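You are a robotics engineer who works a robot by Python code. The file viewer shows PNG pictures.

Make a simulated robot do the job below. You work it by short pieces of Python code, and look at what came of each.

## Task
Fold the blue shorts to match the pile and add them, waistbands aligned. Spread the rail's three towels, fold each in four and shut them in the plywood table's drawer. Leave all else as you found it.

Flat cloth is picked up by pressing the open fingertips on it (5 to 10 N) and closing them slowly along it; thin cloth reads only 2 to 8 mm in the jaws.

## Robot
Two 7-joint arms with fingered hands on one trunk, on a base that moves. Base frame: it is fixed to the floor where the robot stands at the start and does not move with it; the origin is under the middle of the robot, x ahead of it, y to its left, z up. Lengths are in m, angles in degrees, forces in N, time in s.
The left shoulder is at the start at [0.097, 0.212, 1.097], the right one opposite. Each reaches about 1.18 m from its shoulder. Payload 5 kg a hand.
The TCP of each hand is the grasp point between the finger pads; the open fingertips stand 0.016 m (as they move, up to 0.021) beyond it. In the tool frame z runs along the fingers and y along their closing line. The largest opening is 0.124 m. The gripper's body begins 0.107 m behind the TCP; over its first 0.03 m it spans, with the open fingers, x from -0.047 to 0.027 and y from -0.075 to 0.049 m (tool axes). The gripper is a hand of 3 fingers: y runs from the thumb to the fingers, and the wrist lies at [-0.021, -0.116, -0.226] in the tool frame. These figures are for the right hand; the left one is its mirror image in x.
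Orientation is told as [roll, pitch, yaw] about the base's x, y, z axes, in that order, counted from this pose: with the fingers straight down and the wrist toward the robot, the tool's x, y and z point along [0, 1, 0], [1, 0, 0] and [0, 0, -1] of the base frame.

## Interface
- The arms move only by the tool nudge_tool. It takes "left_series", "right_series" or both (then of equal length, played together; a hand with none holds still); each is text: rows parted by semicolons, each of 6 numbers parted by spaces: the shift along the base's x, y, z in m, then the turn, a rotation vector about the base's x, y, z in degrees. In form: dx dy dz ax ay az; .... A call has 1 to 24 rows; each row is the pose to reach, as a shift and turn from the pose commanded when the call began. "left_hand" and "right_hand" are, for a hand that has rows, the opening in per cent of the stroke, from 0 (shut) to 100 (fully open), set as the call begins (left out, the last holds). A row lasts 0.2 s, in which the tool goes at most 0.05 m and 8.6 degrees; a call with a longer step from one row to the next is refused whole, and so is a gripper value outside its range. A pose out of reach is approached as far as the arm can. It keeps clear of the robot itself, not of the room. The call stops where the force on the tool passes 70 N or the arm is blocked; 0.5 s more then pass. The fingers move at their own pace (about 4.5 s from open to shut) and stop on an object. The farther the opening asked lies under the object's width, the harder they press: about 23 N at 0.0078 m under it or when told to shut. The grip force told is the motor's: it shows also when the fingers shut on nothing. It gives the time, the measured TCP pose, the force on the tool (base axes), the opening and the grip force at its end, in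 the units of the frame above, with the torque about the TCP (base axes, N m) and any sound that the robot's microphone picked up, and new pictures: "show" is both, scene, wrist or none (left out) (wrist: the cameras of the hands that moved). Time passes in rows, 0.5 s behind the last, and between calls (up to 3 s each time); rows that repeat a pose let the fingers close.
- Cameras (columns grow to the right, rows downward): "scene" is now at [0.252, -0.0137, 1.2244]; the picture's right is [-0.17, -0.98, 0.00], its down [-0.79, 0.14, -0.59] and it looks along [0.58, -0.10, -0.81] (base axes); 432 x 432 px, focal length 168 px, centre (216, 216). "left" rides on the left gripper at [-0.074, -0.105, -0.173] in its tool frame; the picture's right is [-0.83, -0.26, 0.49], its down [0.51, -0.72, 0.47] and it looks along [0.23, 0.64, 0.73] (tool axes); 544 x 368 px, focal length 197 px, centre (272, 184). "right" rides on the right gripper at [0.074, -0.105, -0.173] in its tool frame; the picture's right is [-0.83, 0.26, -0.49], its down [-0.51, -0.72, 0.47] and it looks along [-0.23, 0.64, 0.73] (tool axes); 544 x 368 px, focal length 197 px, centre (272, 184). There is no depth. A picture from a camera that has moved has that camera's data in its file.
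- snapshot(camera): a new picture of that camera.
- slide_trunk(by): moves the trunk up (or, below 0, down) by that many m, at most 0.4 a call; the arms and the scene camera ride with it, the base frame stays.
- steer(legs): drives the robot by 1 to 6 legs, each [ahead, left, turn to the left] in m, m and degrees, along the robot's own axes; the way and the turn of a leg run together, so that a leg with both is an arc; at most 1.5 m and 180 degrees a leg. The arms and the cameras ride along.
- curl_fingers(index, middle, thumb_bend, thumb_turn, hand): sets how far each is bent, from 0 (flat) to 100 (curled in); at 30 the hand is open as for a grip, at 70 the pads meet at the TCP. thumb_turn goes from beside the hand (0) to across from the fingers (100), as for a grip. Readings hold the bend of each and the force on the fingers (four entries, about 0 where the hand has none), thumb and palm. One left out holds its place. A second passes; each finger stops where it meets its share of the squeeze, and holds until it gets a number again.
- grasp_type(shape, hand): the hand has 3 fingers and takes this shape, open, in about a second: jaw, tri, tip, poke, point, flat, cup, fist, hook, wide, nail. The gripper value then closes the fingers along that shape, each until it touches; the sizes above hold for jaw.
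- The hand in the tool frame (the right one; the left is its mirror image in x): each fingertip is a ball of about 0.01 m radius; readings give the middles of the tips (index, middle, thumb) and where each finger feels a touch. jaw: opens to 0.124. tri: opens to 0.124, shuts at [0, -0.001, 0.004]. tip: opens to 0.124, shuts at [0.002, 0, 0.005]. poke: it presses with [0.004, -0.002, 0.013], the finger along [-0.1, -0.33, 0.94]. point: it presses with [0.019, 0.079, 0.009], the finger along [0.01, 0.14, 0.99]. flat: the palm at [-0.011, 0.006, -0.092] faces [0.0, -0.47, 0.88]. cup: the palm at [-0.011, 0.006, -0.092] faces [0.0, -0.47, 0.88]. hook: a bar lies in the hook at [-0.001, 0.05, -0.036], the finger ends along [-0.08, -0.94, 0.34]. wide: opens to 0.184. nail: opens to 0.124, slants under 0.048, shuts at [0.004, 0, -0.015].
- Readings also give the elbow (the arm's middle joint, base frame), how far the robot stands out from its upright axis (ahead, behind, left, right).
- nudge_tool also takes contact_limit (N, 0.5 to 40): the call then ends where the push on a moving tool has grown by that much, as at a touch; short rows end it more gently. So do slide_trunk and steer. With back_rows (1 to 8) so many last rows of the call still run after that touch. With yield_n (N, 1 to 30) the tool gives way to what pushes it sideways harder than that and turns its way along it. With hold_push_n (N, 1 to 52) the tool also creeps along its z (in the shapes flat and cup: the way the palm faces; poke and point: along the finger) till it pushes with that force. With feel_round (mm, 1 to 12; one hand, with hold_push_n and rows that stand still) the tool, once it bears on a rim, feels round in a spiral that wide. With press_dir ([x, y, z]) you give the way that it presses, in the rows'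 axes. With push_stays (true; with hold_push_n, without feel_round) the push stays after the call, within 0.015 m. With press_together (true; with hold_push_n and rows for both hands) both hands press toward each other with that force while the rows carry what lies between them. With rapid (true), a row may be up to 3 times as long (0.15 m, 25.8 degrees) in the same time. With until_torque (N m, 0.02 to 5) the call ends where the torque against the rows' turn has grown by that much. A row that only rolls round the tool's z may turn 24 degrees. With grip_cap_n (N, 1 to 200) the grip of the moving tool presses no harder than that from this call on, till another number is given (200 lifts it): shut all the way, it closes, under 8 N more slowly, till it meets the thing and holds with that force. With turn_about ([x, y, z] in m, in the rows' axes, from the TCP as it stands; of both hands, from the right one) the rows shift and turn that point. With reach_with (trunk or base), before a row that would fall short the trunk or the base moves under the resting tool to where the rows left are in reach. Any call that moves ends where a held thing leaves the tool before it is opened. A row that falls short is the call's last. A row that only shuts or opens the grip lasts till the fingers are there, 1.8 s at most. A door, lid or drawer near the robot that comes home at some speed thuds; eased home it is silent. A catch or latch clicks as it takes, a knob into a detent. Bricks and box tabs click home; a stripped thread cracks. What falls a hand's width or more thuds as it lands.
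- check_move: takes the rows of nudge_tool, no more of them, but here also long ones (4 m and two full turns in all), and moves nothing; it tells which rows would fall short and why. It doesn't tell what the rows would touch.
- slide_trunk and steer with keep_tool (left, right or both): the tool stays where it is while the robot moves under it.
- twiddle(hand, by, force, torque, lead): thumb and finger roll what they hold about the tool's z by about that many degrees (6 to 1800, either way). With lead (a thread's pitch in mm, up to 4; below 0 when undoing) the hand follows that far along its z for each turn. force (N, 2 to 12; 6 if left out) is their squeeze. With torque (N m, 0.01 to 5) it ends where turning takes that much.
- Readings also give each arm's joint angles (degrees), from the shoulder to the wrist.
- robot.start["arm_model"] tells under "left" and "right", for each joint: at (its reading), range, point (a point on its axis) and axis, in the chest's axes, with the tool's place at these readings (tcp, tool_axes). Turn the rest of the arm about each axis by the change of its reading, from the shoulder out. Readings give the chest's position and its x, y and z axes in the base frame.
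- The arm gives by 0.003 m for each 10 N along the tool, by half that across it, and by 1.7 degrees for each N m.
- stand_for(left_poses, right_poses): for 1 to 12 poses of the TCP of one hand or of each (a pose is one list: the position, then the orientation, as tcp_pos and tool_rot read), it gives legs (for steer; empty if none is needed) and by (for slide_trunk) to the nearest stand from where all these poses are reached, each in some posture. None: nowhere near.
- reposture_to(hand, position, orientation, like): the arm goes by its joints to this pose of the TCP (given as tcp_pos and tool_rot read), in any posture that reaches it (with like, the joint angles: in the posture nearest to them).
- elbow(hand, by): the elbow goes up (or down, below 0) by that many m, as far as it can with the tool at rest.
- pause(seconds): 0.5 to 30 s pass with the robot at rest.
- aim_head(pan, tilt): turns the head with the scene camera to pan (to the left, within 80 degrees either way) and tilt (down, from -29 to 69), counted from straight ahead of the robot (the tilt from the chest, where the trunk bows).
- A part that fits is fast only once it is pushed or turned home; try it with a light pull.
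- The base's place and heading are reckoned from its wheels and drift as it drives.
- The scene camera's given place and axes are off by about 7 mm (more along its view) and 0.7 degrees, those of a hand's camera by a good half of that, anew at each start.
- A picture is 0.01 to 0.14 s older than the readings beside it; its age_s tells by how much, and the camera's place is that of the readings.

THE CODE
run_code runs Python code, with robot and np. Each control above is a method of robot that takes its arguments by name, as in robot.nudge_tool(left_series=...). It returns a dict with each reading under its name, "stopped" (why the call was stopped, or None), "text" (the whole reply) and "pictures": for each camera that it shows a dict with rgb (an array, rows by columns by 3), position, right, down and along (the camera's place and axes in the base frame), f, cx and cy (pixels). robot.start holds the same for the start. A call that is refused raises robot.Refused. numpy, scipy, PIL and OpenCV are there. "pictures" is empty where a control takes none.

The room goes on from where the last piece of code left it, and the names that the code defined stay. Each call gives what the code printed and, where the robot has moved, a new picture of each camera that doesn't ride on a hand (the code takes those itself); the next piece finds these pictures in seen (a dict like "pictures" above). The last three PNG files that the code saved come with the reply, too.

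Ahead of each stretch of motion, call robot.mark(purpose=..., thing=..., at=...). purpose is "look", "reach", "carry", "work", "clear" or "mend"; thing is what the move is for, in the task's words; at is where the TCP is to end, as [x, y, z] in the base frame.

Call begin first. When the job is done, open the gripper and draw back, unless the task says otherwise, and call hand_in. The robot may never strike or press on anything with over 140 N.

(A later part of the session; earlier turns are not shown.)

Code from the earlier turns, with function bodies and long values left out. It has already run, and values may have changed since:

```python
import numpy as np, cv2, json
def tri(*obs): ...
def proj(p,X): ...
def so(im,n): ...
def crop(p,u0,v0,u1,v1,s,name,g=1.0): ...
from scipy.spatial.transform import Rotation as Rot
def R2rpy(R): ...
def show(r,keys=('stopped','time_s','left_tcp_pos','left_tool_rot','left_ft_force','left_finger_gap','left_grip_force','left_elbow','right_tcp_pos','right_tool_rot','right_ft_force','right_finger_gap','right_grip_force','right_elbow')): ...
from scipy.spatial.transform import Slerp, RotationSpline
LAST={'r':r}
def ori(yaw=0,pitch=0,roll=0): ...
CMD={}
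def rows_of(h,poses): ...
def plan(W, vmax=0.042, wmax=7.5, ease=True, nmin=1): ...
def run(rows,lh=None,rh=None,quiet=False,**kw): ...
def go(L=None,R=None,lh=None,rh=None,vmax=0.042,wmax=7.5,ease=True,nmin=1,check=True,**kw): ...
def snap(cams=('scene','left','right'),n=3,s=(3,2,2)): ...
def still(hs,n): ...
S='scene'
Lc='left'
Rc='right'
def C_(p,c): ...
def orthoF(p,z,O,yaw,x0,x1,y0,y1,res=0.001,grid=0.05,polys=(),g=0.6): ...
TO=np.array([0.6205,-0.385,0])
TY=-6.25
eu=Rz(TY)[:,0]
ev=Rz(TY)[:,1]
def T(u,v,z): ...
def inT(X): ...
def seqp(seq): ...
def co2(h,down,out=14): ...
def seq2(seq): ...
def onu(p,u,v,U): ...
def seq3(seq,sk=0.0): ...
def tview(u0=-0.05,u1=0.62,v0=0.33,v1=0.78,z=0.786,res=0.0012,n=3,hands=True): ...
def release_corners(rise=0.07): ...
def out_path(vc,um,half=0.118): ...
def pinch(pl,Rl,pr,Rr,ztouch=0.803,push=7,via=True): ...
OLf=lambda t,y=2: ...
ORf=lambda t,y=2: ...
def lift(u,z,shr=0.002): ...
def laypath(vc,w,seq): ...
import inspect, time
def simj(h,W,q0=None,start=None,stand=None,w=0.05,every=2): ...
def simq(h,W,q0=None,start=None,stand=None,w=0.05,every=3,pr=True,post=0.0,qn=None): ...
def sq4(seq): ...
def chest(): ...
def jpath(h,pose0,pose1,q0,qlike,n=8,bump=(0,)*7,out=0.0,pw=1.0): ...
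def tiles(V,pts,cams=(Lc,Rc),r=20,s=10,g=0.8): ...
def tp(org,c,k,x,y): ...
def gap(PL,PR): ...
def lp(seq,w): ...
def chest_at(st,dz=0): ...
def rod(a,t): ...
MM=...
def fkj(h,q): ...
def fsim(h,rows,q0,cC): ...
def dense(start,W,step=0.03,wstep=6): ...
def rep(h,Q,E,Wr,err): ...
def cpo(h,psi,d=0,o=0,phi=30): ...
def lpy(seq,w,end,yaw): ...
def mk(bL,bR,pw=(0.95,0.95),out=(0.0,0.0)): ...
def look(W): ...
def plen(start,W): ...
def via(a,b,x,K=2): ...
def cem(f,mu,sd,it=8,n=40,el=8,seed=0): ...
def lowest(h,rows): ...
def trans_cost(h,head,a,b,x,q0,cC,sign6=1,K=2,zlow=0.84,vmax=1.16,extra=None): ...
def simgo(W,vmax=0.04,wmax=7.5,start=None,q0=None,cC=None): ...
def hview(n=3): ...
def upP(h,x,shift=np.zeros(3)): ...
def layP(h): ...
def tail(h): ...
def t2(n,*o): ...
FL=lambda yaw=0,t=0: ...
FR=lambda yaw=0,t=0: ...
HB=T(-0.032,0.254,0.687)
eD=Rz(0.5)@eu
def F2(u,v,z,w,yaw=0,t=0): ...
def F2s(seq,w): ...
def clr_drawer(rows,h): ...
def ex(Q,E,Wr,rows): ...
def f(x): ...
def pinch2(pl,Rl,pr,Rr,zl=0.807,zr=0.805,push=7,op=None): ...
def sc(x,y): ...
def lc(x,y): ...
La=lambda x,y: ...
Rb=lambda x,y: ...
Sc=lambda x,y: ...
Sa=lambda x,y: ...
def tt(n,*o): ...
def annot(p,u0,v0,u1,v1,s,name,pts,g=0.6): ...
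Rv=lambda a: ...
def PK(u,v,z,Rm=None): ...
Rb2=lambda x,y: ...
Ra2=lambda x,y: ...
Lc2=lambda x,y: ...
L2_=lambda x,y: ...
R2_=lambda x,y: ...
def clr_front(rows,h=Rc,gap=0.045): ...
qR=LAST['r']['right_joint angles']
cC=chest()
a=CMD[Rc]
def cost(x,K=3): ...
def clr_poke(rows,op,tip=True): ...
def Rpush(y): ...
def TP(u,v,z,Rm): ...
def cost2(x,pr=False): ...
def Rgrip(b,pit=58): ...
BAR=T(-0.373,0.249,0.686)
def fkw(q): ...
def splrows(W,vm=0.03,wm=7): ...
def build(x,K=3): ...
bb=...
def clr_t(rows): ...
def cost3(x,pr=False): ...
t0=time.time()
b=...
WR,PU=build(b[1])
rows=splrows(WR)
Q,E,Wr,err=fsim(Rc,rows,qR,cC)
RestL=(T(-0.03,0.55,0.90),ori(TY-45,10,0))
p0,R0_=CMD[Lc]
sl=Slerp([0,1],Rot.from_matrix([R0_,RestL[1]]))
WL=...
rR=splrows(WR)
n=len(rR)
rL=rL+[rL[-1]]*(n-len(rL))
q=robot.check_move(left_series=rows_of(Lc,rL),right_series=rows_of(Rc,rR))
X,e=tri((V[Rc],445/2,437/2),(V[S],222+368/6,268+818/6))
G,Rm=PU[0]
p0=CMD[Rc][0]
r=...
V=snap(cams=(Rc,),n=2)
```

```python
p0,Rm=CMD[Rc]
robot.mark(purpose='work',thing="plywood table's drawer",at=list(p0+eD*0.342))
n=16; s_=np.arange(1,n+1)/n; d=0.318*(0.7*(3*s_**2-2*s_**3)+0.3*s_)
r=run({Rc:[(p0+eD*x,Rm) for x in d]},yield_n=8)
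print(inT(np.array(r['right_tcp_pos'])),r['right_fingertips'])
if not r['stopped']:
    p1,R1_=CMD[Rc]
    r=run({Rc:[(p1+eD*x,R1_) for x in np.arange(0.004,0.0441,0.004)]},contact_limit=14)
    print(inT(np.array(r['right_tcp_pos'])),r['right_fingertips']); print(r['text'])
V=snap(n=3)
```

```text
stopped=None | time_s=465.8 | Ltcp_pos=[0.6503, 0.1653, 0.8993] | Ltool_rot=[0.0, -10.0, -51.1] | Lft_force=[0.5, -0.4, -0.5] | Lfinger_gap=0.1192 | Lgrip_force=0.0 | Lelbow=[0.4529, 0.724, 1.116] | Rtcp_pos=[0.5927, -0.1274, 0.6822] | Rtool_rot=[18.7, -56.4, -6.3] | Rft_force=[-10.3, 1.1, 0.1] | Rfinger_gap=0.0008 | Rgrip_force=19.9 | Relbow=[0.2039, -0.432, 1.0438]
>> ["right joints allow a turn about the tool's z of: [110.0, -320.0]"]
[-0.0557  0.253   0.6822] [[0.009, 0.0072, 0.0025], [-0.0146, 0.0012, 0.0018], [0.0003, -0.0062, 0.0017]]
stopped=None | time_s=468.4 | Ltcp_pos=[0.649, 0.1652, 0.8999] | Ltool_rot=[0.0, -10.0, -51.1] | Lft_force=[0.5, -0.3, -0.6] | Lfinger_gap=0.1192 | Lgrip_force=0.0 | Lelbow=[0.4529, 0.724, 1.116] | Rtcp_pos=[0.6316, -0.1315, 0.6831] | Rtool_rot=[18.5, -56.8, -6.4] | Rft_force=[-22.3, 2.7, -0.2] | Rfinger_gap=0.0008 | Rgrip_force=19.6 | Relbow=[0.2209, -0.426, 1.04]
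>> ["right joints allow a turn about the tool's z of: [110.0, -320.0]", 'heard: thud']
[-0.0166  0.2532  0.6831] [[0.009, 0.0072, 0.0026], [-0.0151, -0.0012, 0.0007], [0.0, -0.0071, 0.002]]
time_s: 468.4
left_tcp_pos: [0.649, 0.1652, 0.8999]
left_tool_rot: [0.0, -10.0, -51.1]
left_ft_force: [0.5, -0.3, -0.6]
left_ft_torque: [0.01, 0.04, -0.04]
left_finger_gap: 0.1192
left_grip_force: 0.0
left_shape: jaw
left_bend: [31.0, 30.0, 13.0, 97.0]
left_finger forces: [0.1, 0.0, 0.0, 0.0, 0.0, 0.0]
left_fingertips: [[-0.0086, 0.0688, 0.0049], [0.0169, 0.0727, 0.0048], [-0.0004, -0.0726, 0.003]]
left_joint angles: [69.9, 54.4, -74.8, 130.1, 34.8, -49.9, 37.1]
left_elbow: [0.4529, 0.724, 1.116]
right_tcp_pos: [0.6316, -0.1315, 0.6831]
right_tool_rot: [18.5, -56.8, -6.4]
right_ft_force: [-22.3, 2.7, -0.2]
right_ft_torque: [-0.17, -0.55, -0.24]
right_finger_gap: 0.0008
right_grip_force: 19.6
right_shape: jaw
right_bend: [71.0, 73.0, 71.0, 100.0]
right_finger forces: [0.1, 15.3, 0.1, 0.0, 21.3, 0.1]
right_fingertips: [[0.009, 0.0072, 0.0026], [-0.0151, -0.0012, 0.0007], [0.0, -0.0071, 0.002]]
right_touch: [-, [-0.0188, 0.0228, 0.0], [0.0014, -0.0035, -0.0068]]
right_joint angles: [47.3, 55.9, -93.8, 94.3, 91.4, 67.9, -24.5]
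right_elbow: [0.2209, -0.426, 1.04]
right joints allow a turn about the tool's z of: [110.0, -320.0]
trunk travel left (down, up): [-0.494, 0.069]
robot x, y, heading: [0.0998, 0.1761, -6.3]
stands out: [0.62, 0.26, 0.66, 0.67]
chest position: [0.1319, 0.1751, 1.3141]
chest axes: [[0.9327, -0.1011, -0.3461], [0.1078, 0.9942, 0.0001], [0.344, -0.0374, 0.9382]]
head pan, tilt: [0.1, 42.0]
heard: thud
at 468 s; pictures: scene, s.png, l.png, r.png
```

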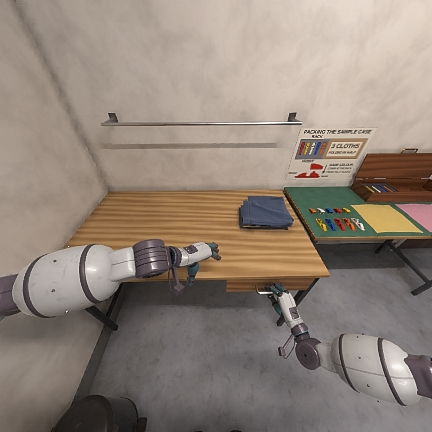

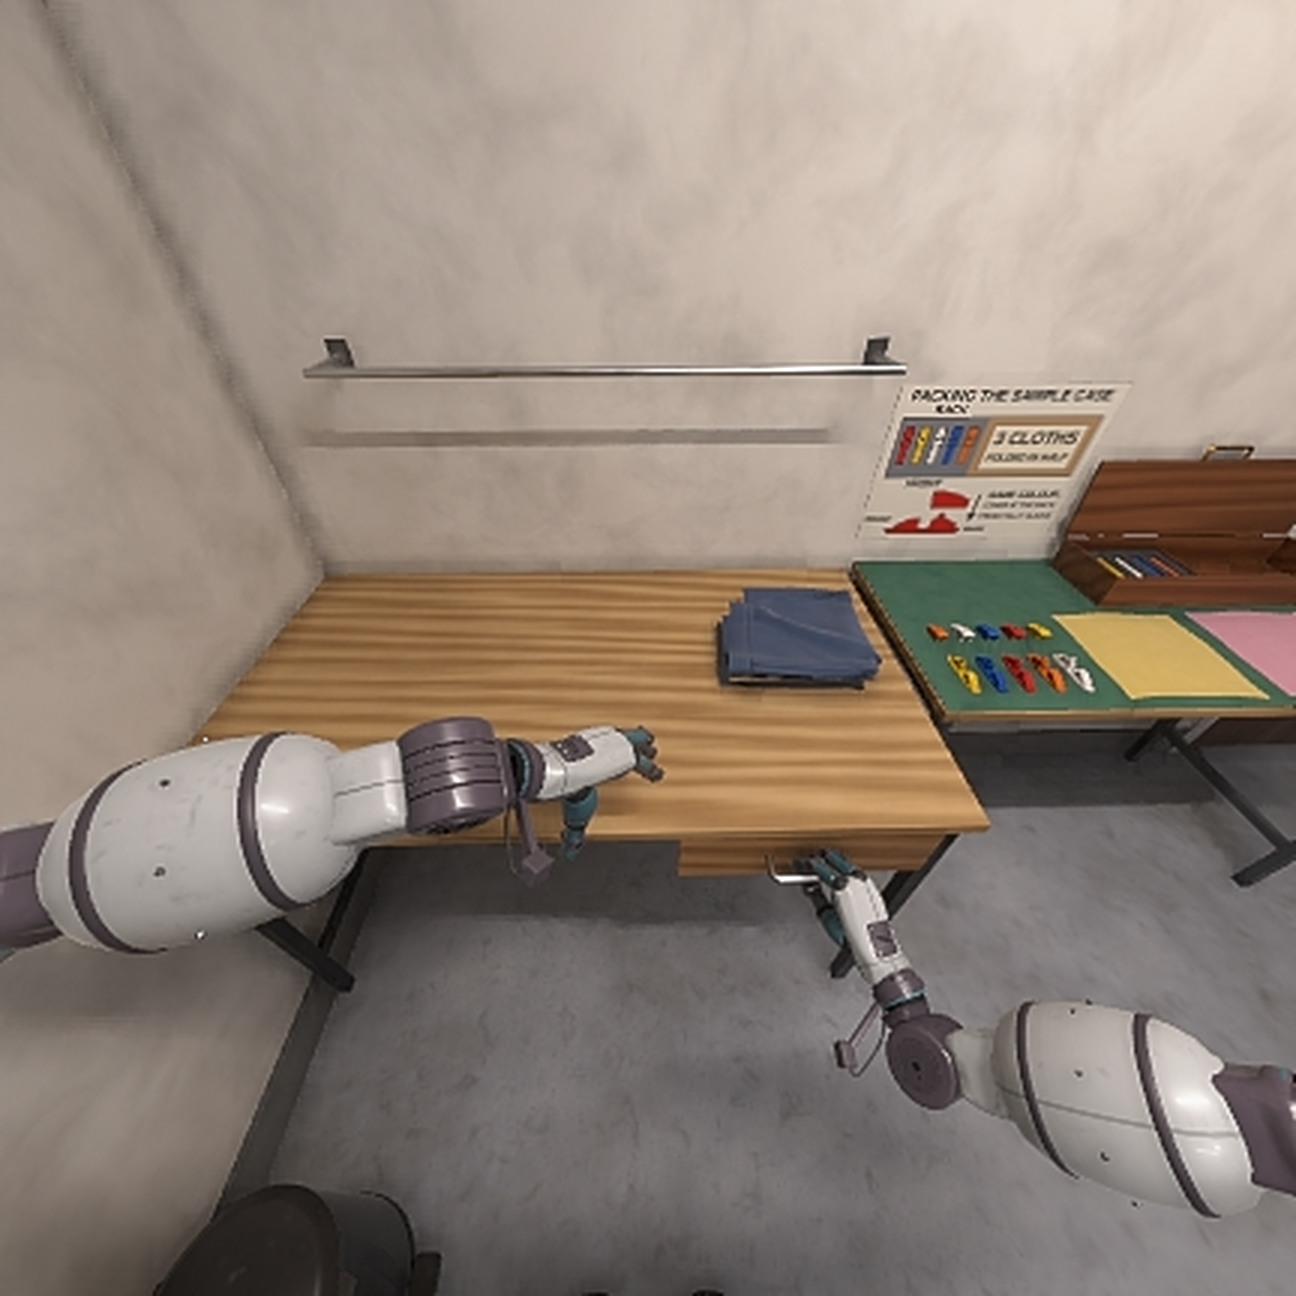

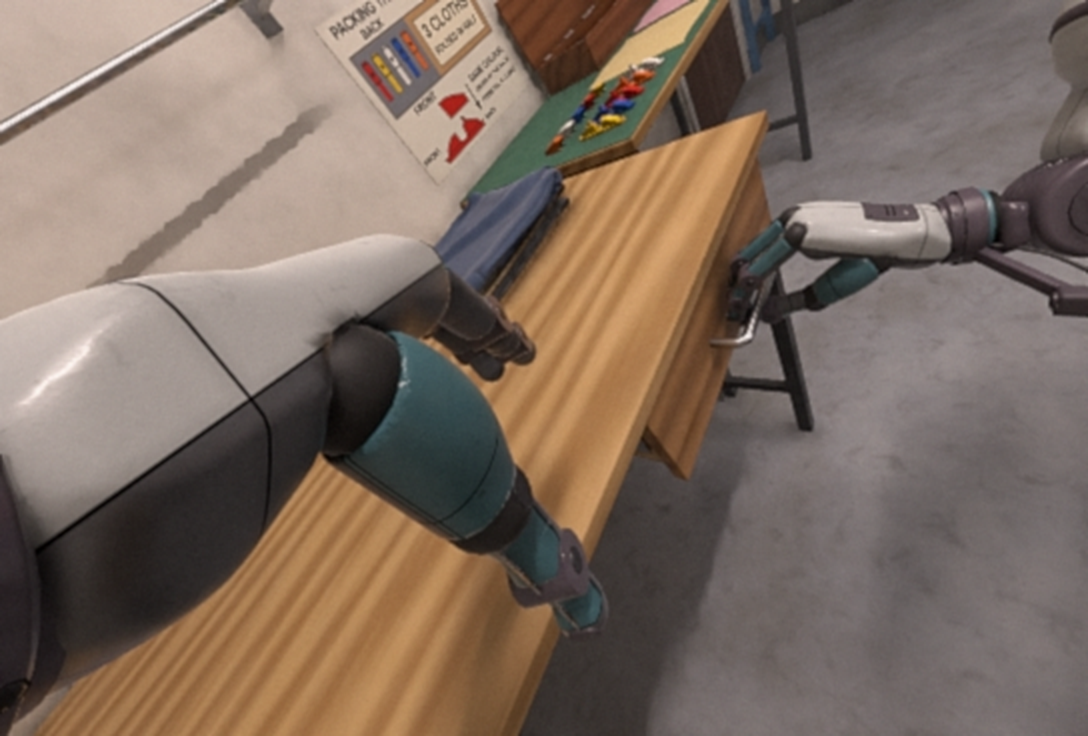

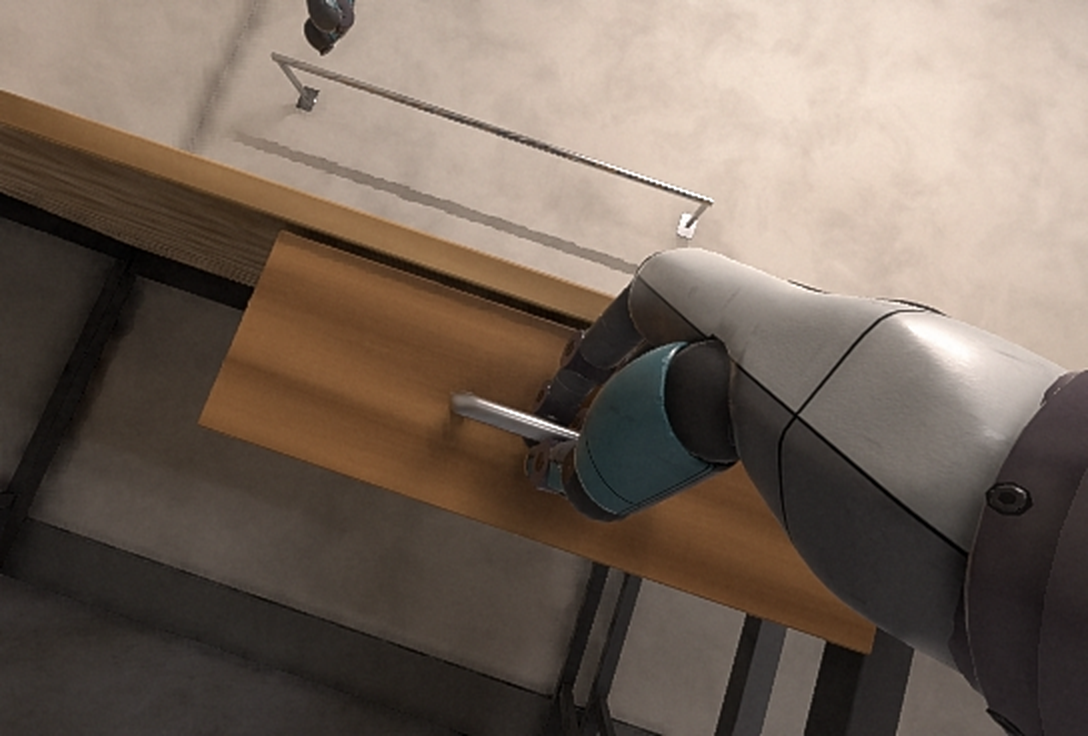

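```python
p1,R1_=CMD[Rc]
RestR=(T(-0.16,0.12,0.85),ori(TY+15,35,5))
robot.mark(purpose='clear',thing="plywood table's drawer",at=list(RestR[0]))
r=run({Rc:[(p1-eD*x,R1_) for x in (0.003,0.004,0.005,0.006,0.007,0.008,0.009)]},rh=28,grip_cap_n=200)
print(r['right_fingertips'],r['right_finger forces'],inT(CMD[Rc][0]))
p2=CMD[Rc][0]; zt=R1_[:,2]
WR=[(p2-0.045*zt,R1_),(T(-0.11,0.19,0.76),ori(TY+12,48,8)),RestR]
simgo({Rc:WR})
V=snap(cams=(Lc,Rc),n=3)
```

```text
stopped=None | time_s=470.2 | Ltcp_pos=[0.649, 0.1652, 0.9004] | Ltool_rot=[0.1, -10.0, -51.1] | Lft_force=[0.8, -0.4, -0.4] | Lfinger_gap=0.1192 | Lgrip_force=0.0 | Lelbow=[0.4531, 0.725, 1.1161] | Rtcp_pos=[0.6183, -0.1298, 0.6802] | Rtool_rot=[19.2, -56.8, -7.0] | Rft_force=[-31.6, 3.9, -12.0] | Rfinger_gap=0.0352 | Rgrip_force=0.1 | Relbow=[0.2159, -0.4262, 1.0392]
>> ["right joints allow a turn about the tool's z of: [110.0, -320.0]"]
[[0.009, 0.0318, 0.0056], [-0.0148, 0.0241, 0.004], [0.0001, -0.0292, 0.0039]] [1.7, 29.4, 0.0, 0.0, 0.0, 0.0] [-0.0207  0.2533  0.6822]
r elb v[-0.19,-0.10] zmin 1.05 | wrist v<=0.15 z>=0.71 | lim 14 step 8 err 0.0000 end [ 49.  95. -94. 130. 102.  45. -33.] elb [-0.53 -0.19  1.31] low 0.648
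at 470 s; pictures: scene, l.png, r.png
```

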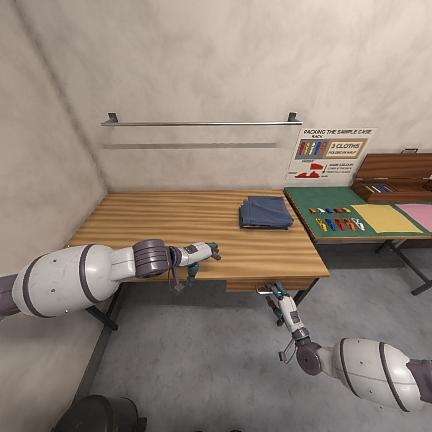

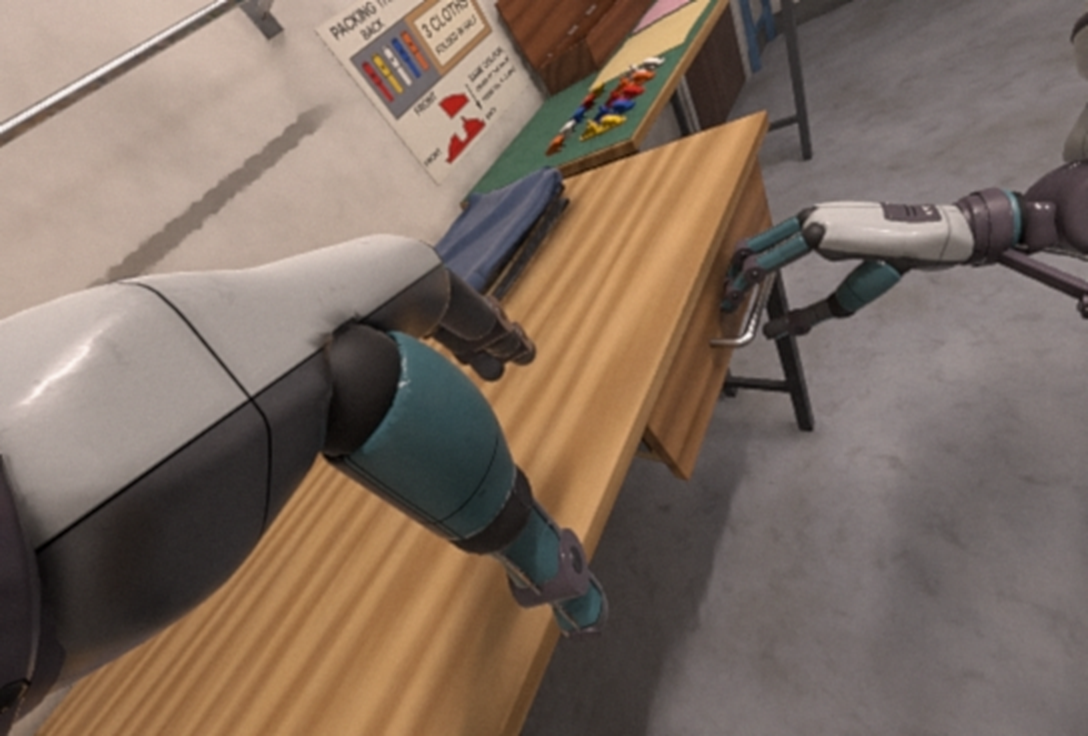

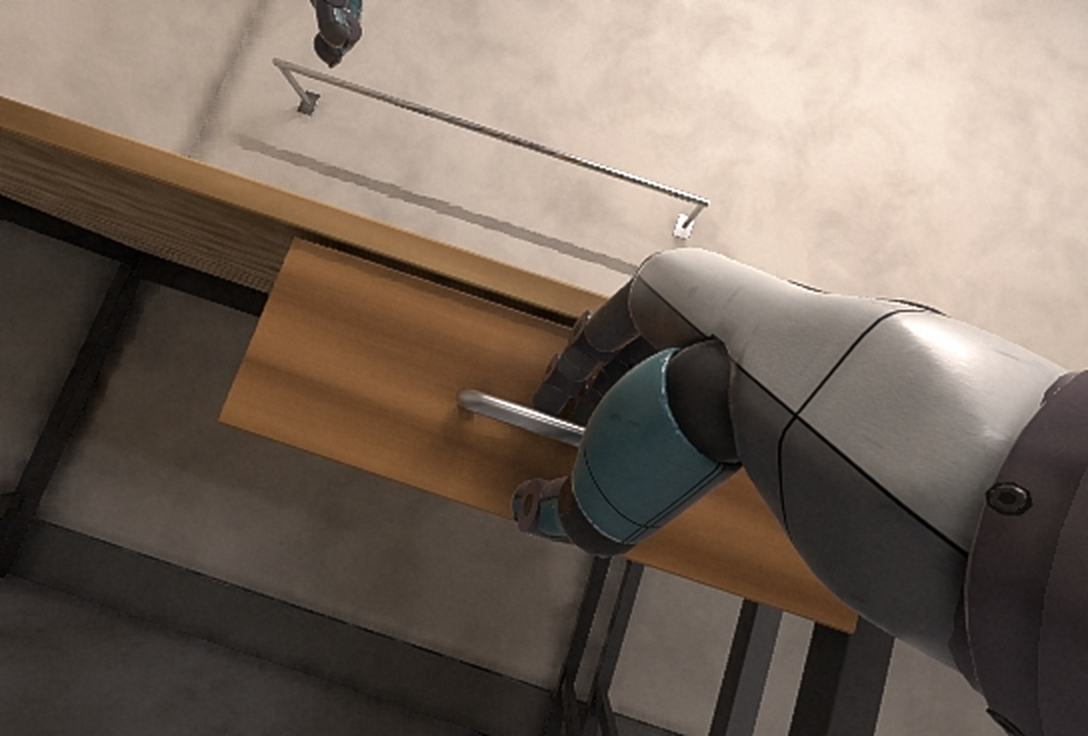

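```python
RestR=(T(-0.17,0.17,0.79),ori(TY+10,45,8))
robot.mark(purpose='clear',thing="plywood table's drawer",at=list(RestR[0]))
WR=[(p2-0.010*eu-0.008*zt,R1_),(p2-0.010*eu-0.05*zt,R1_),RestR]
simgo({Rc:WR},0.025)
r=go(R=WR,rh=100,vmax=0.02)
if r['right_finger_gap']<0.11:
    r=robot.pause(seconds=1.0); LAST['r']=r; show(r)
V=snap(n=6)
```

```text
r elb v[-0.18,-0.09] zmin 1.05 | wrist v<=0.16 z>=0.70 | lim 21 step 5 err 0.0002 end [ 42.  81. -97. 123.  99.  66. -35.] elb [-0.49 -0.18  1.2 ] low 0.638
stopped=None | time_s=473.0 | Ltcp_pos=[0.6506, 0.1653, 0.8988] | Ltool_rot=[-0.1, -9.9, -51.1] | Lft_force=[0.5, -0.3, -0.5] | Lfinger_gap=0.1192 | Lgrip_force=0.1 | Lelbow=[0.453, 0.725, 1.115] | Rtcp_pos=[0.4747, -0.1981, 0.7926] | Rtool_rot=[11.7, -44.4, -4.3] | Rft_force=[-0.7, -0.2, -0.5] | Rfinger_gap=0.1168 | Rgrip_force=0.0 | Relbow=[0.1148, -0.506, 1.205]
>> ["right joints allow a turn about the tool's z of: [90.0, -90.0]"]
at 479 s; pictures: scene, s.png, l.png, r.png
```

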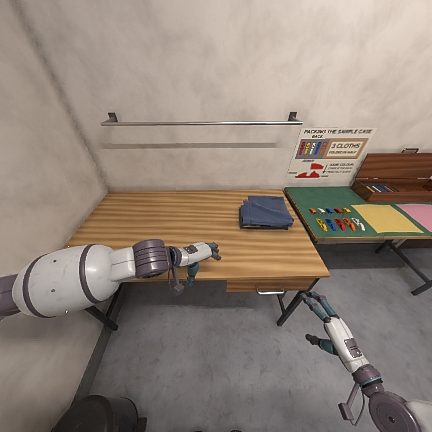

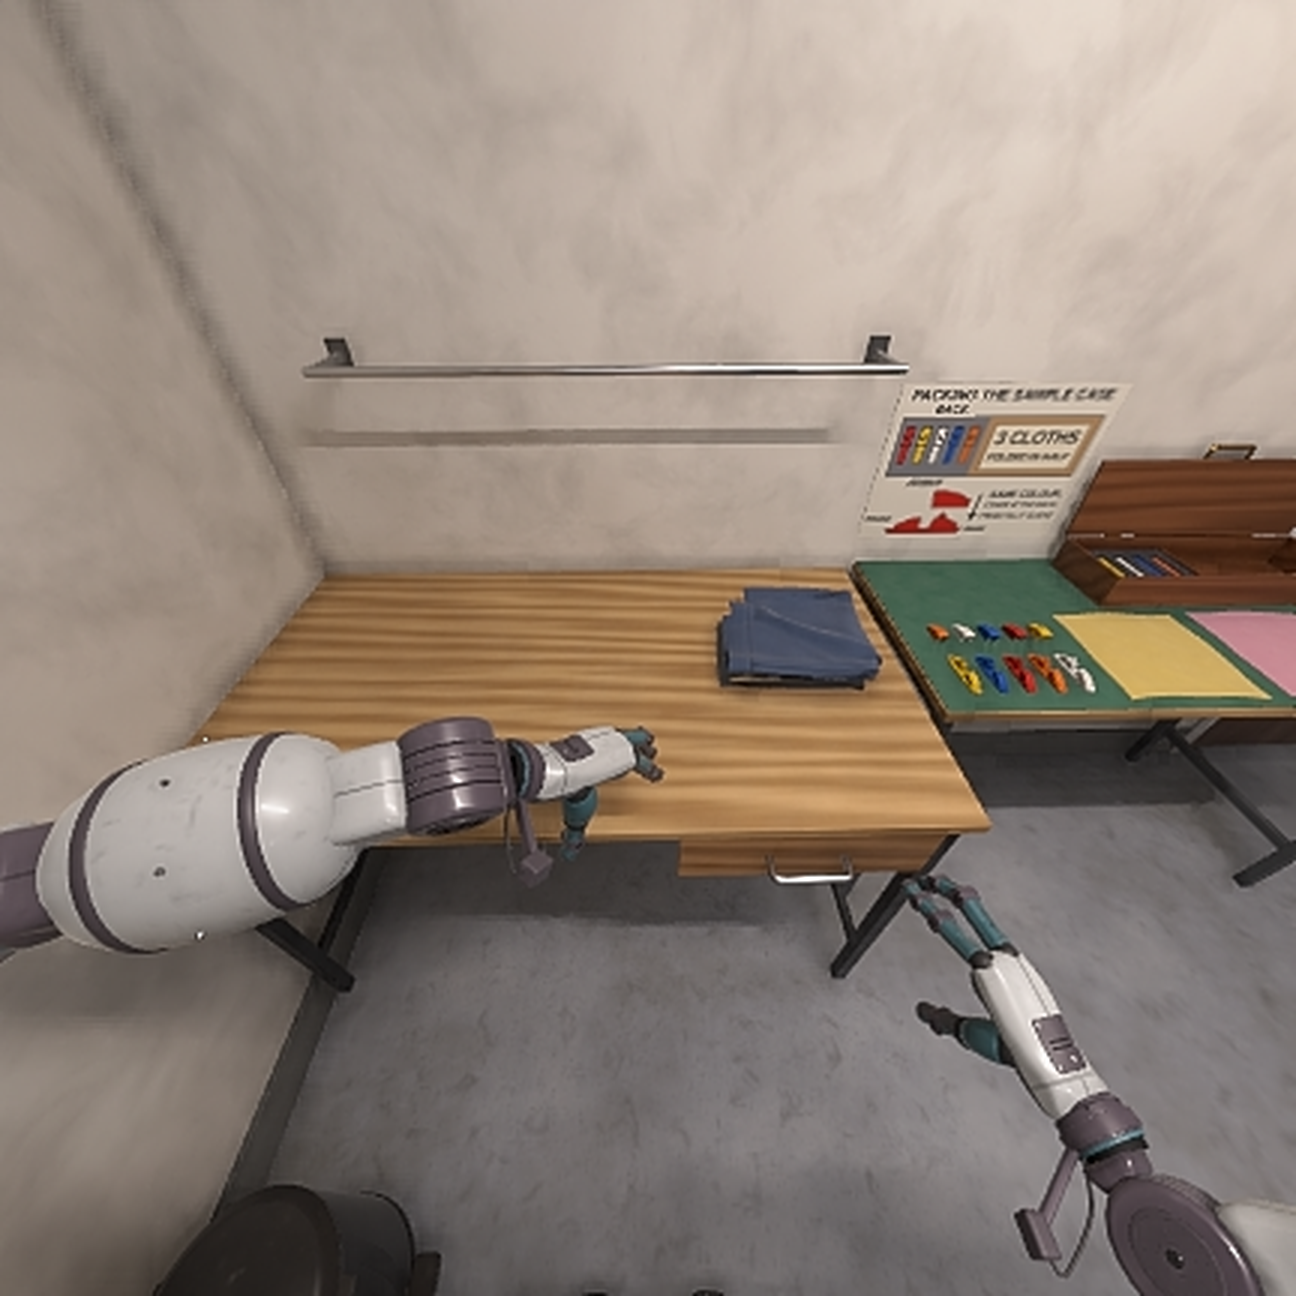

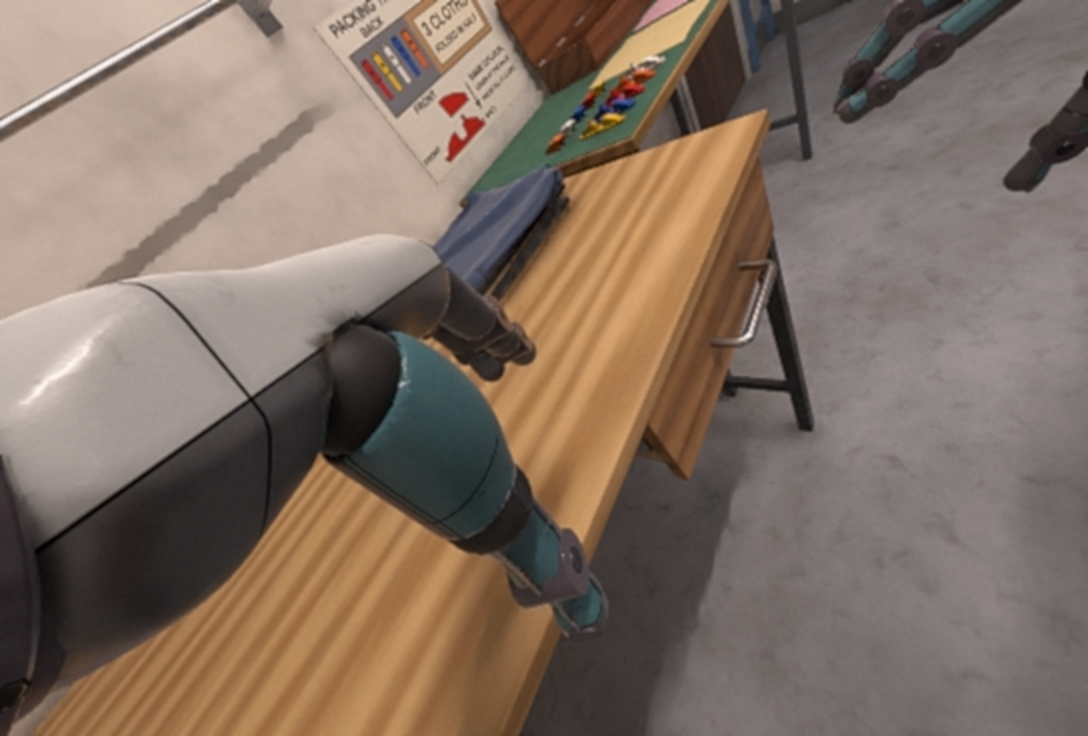

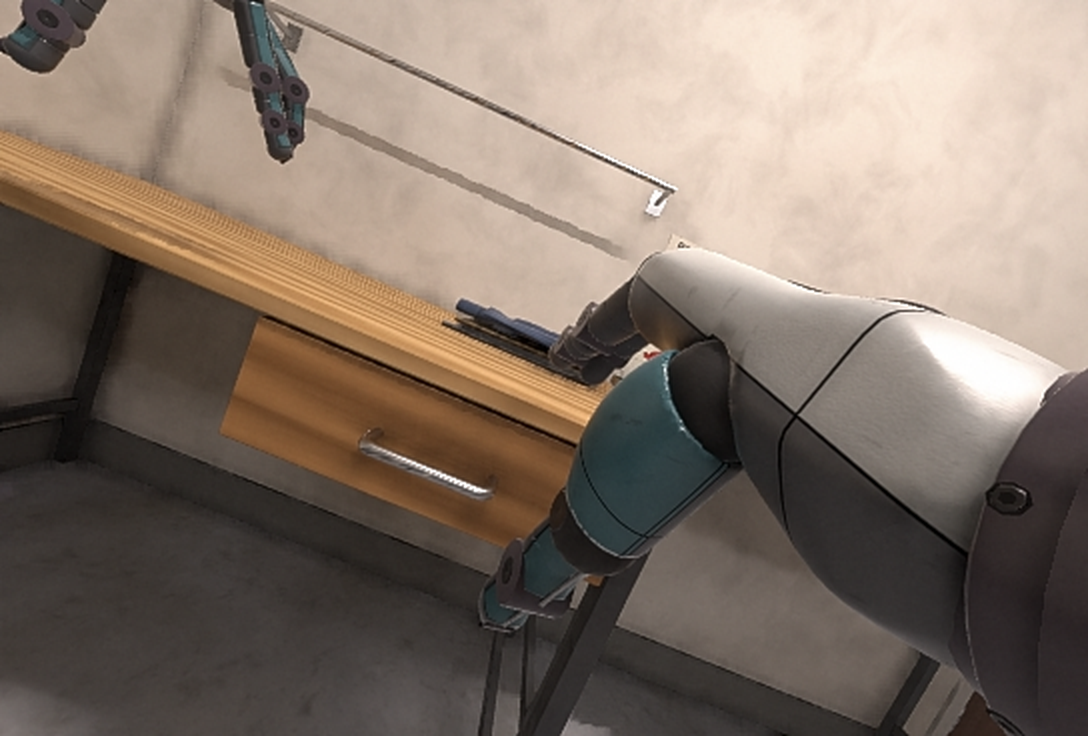

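```python
t2('handle left corner',(S,779,879),(Lc,746,341),(Rc,367,447))
t2('handle right corner',(S,849,877),(Lc,772,267),(Rc,485,493))
print('shut at first',inT(HB))
crop(V[S],225,180,305,240,13,'a.png',0.7)
p0=C_(robot.start['pictures'][S],S)
A=orthoF(p0,0.785,TO,TY,-0.05,0.75,-1.0,0.5,0.0015,g=0.8); B=orthoF(V[S],0.785,TO,TY,-0.05,0.75,-1.0,0.5,0.0015,g=0.8)
so(np.vstack([A,B]),'b.png')
```

```text
handle left corner [-0.0308  0.304   0.6853] [0.0028, 0.0037, 0.0021]
handle right corner [-0.0307  0.1926  0.6869] [0.0009, 0.0042, 0.0042]
shut at first [-0.032  0.254  0.687]
at 479 s; pictures: a.png, b.png
```

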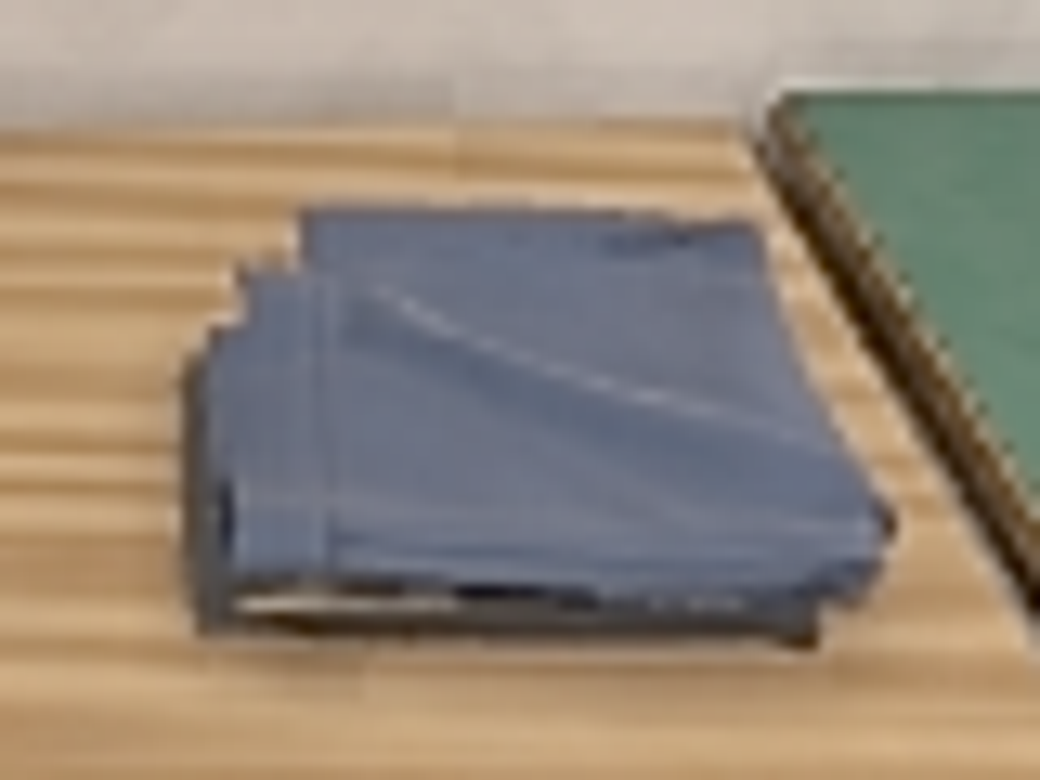

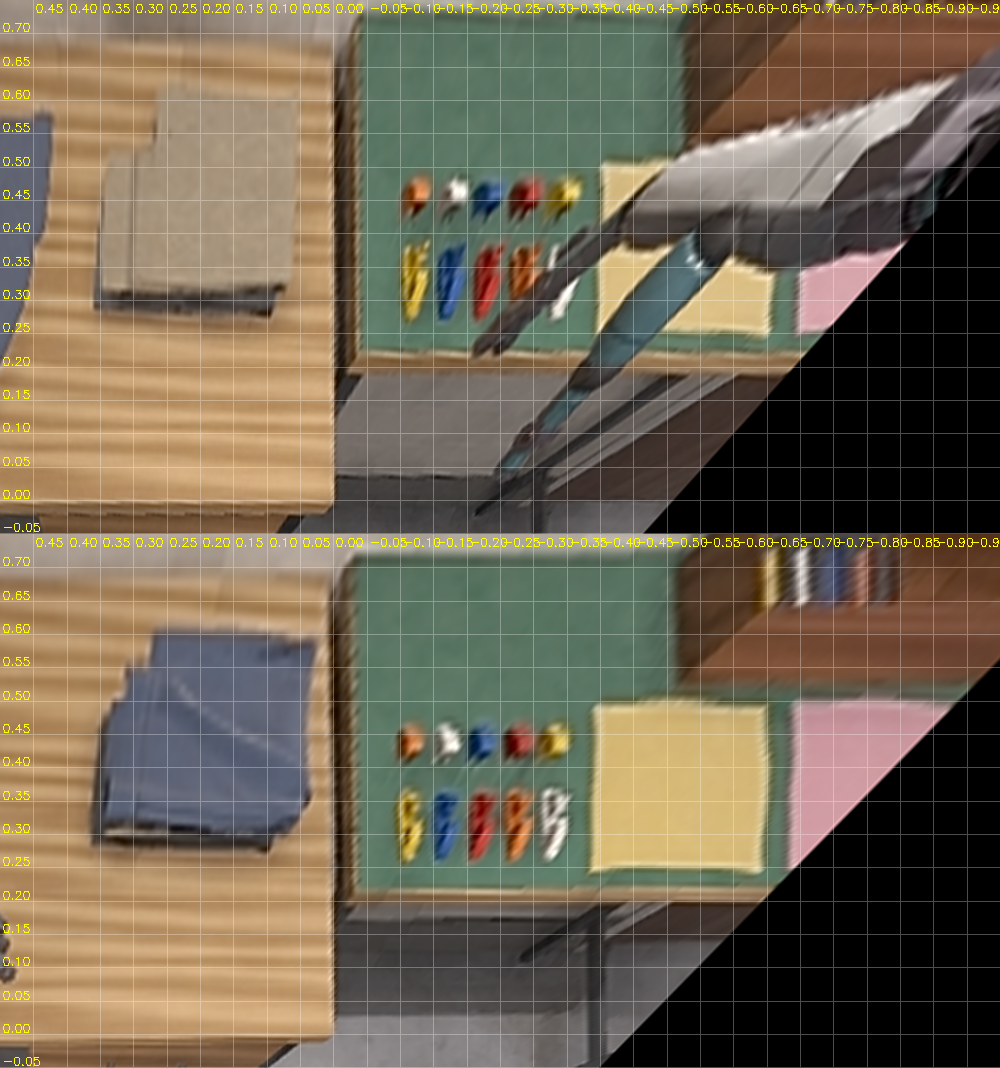

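Request:
hand_in()

```text
Handed in.
```

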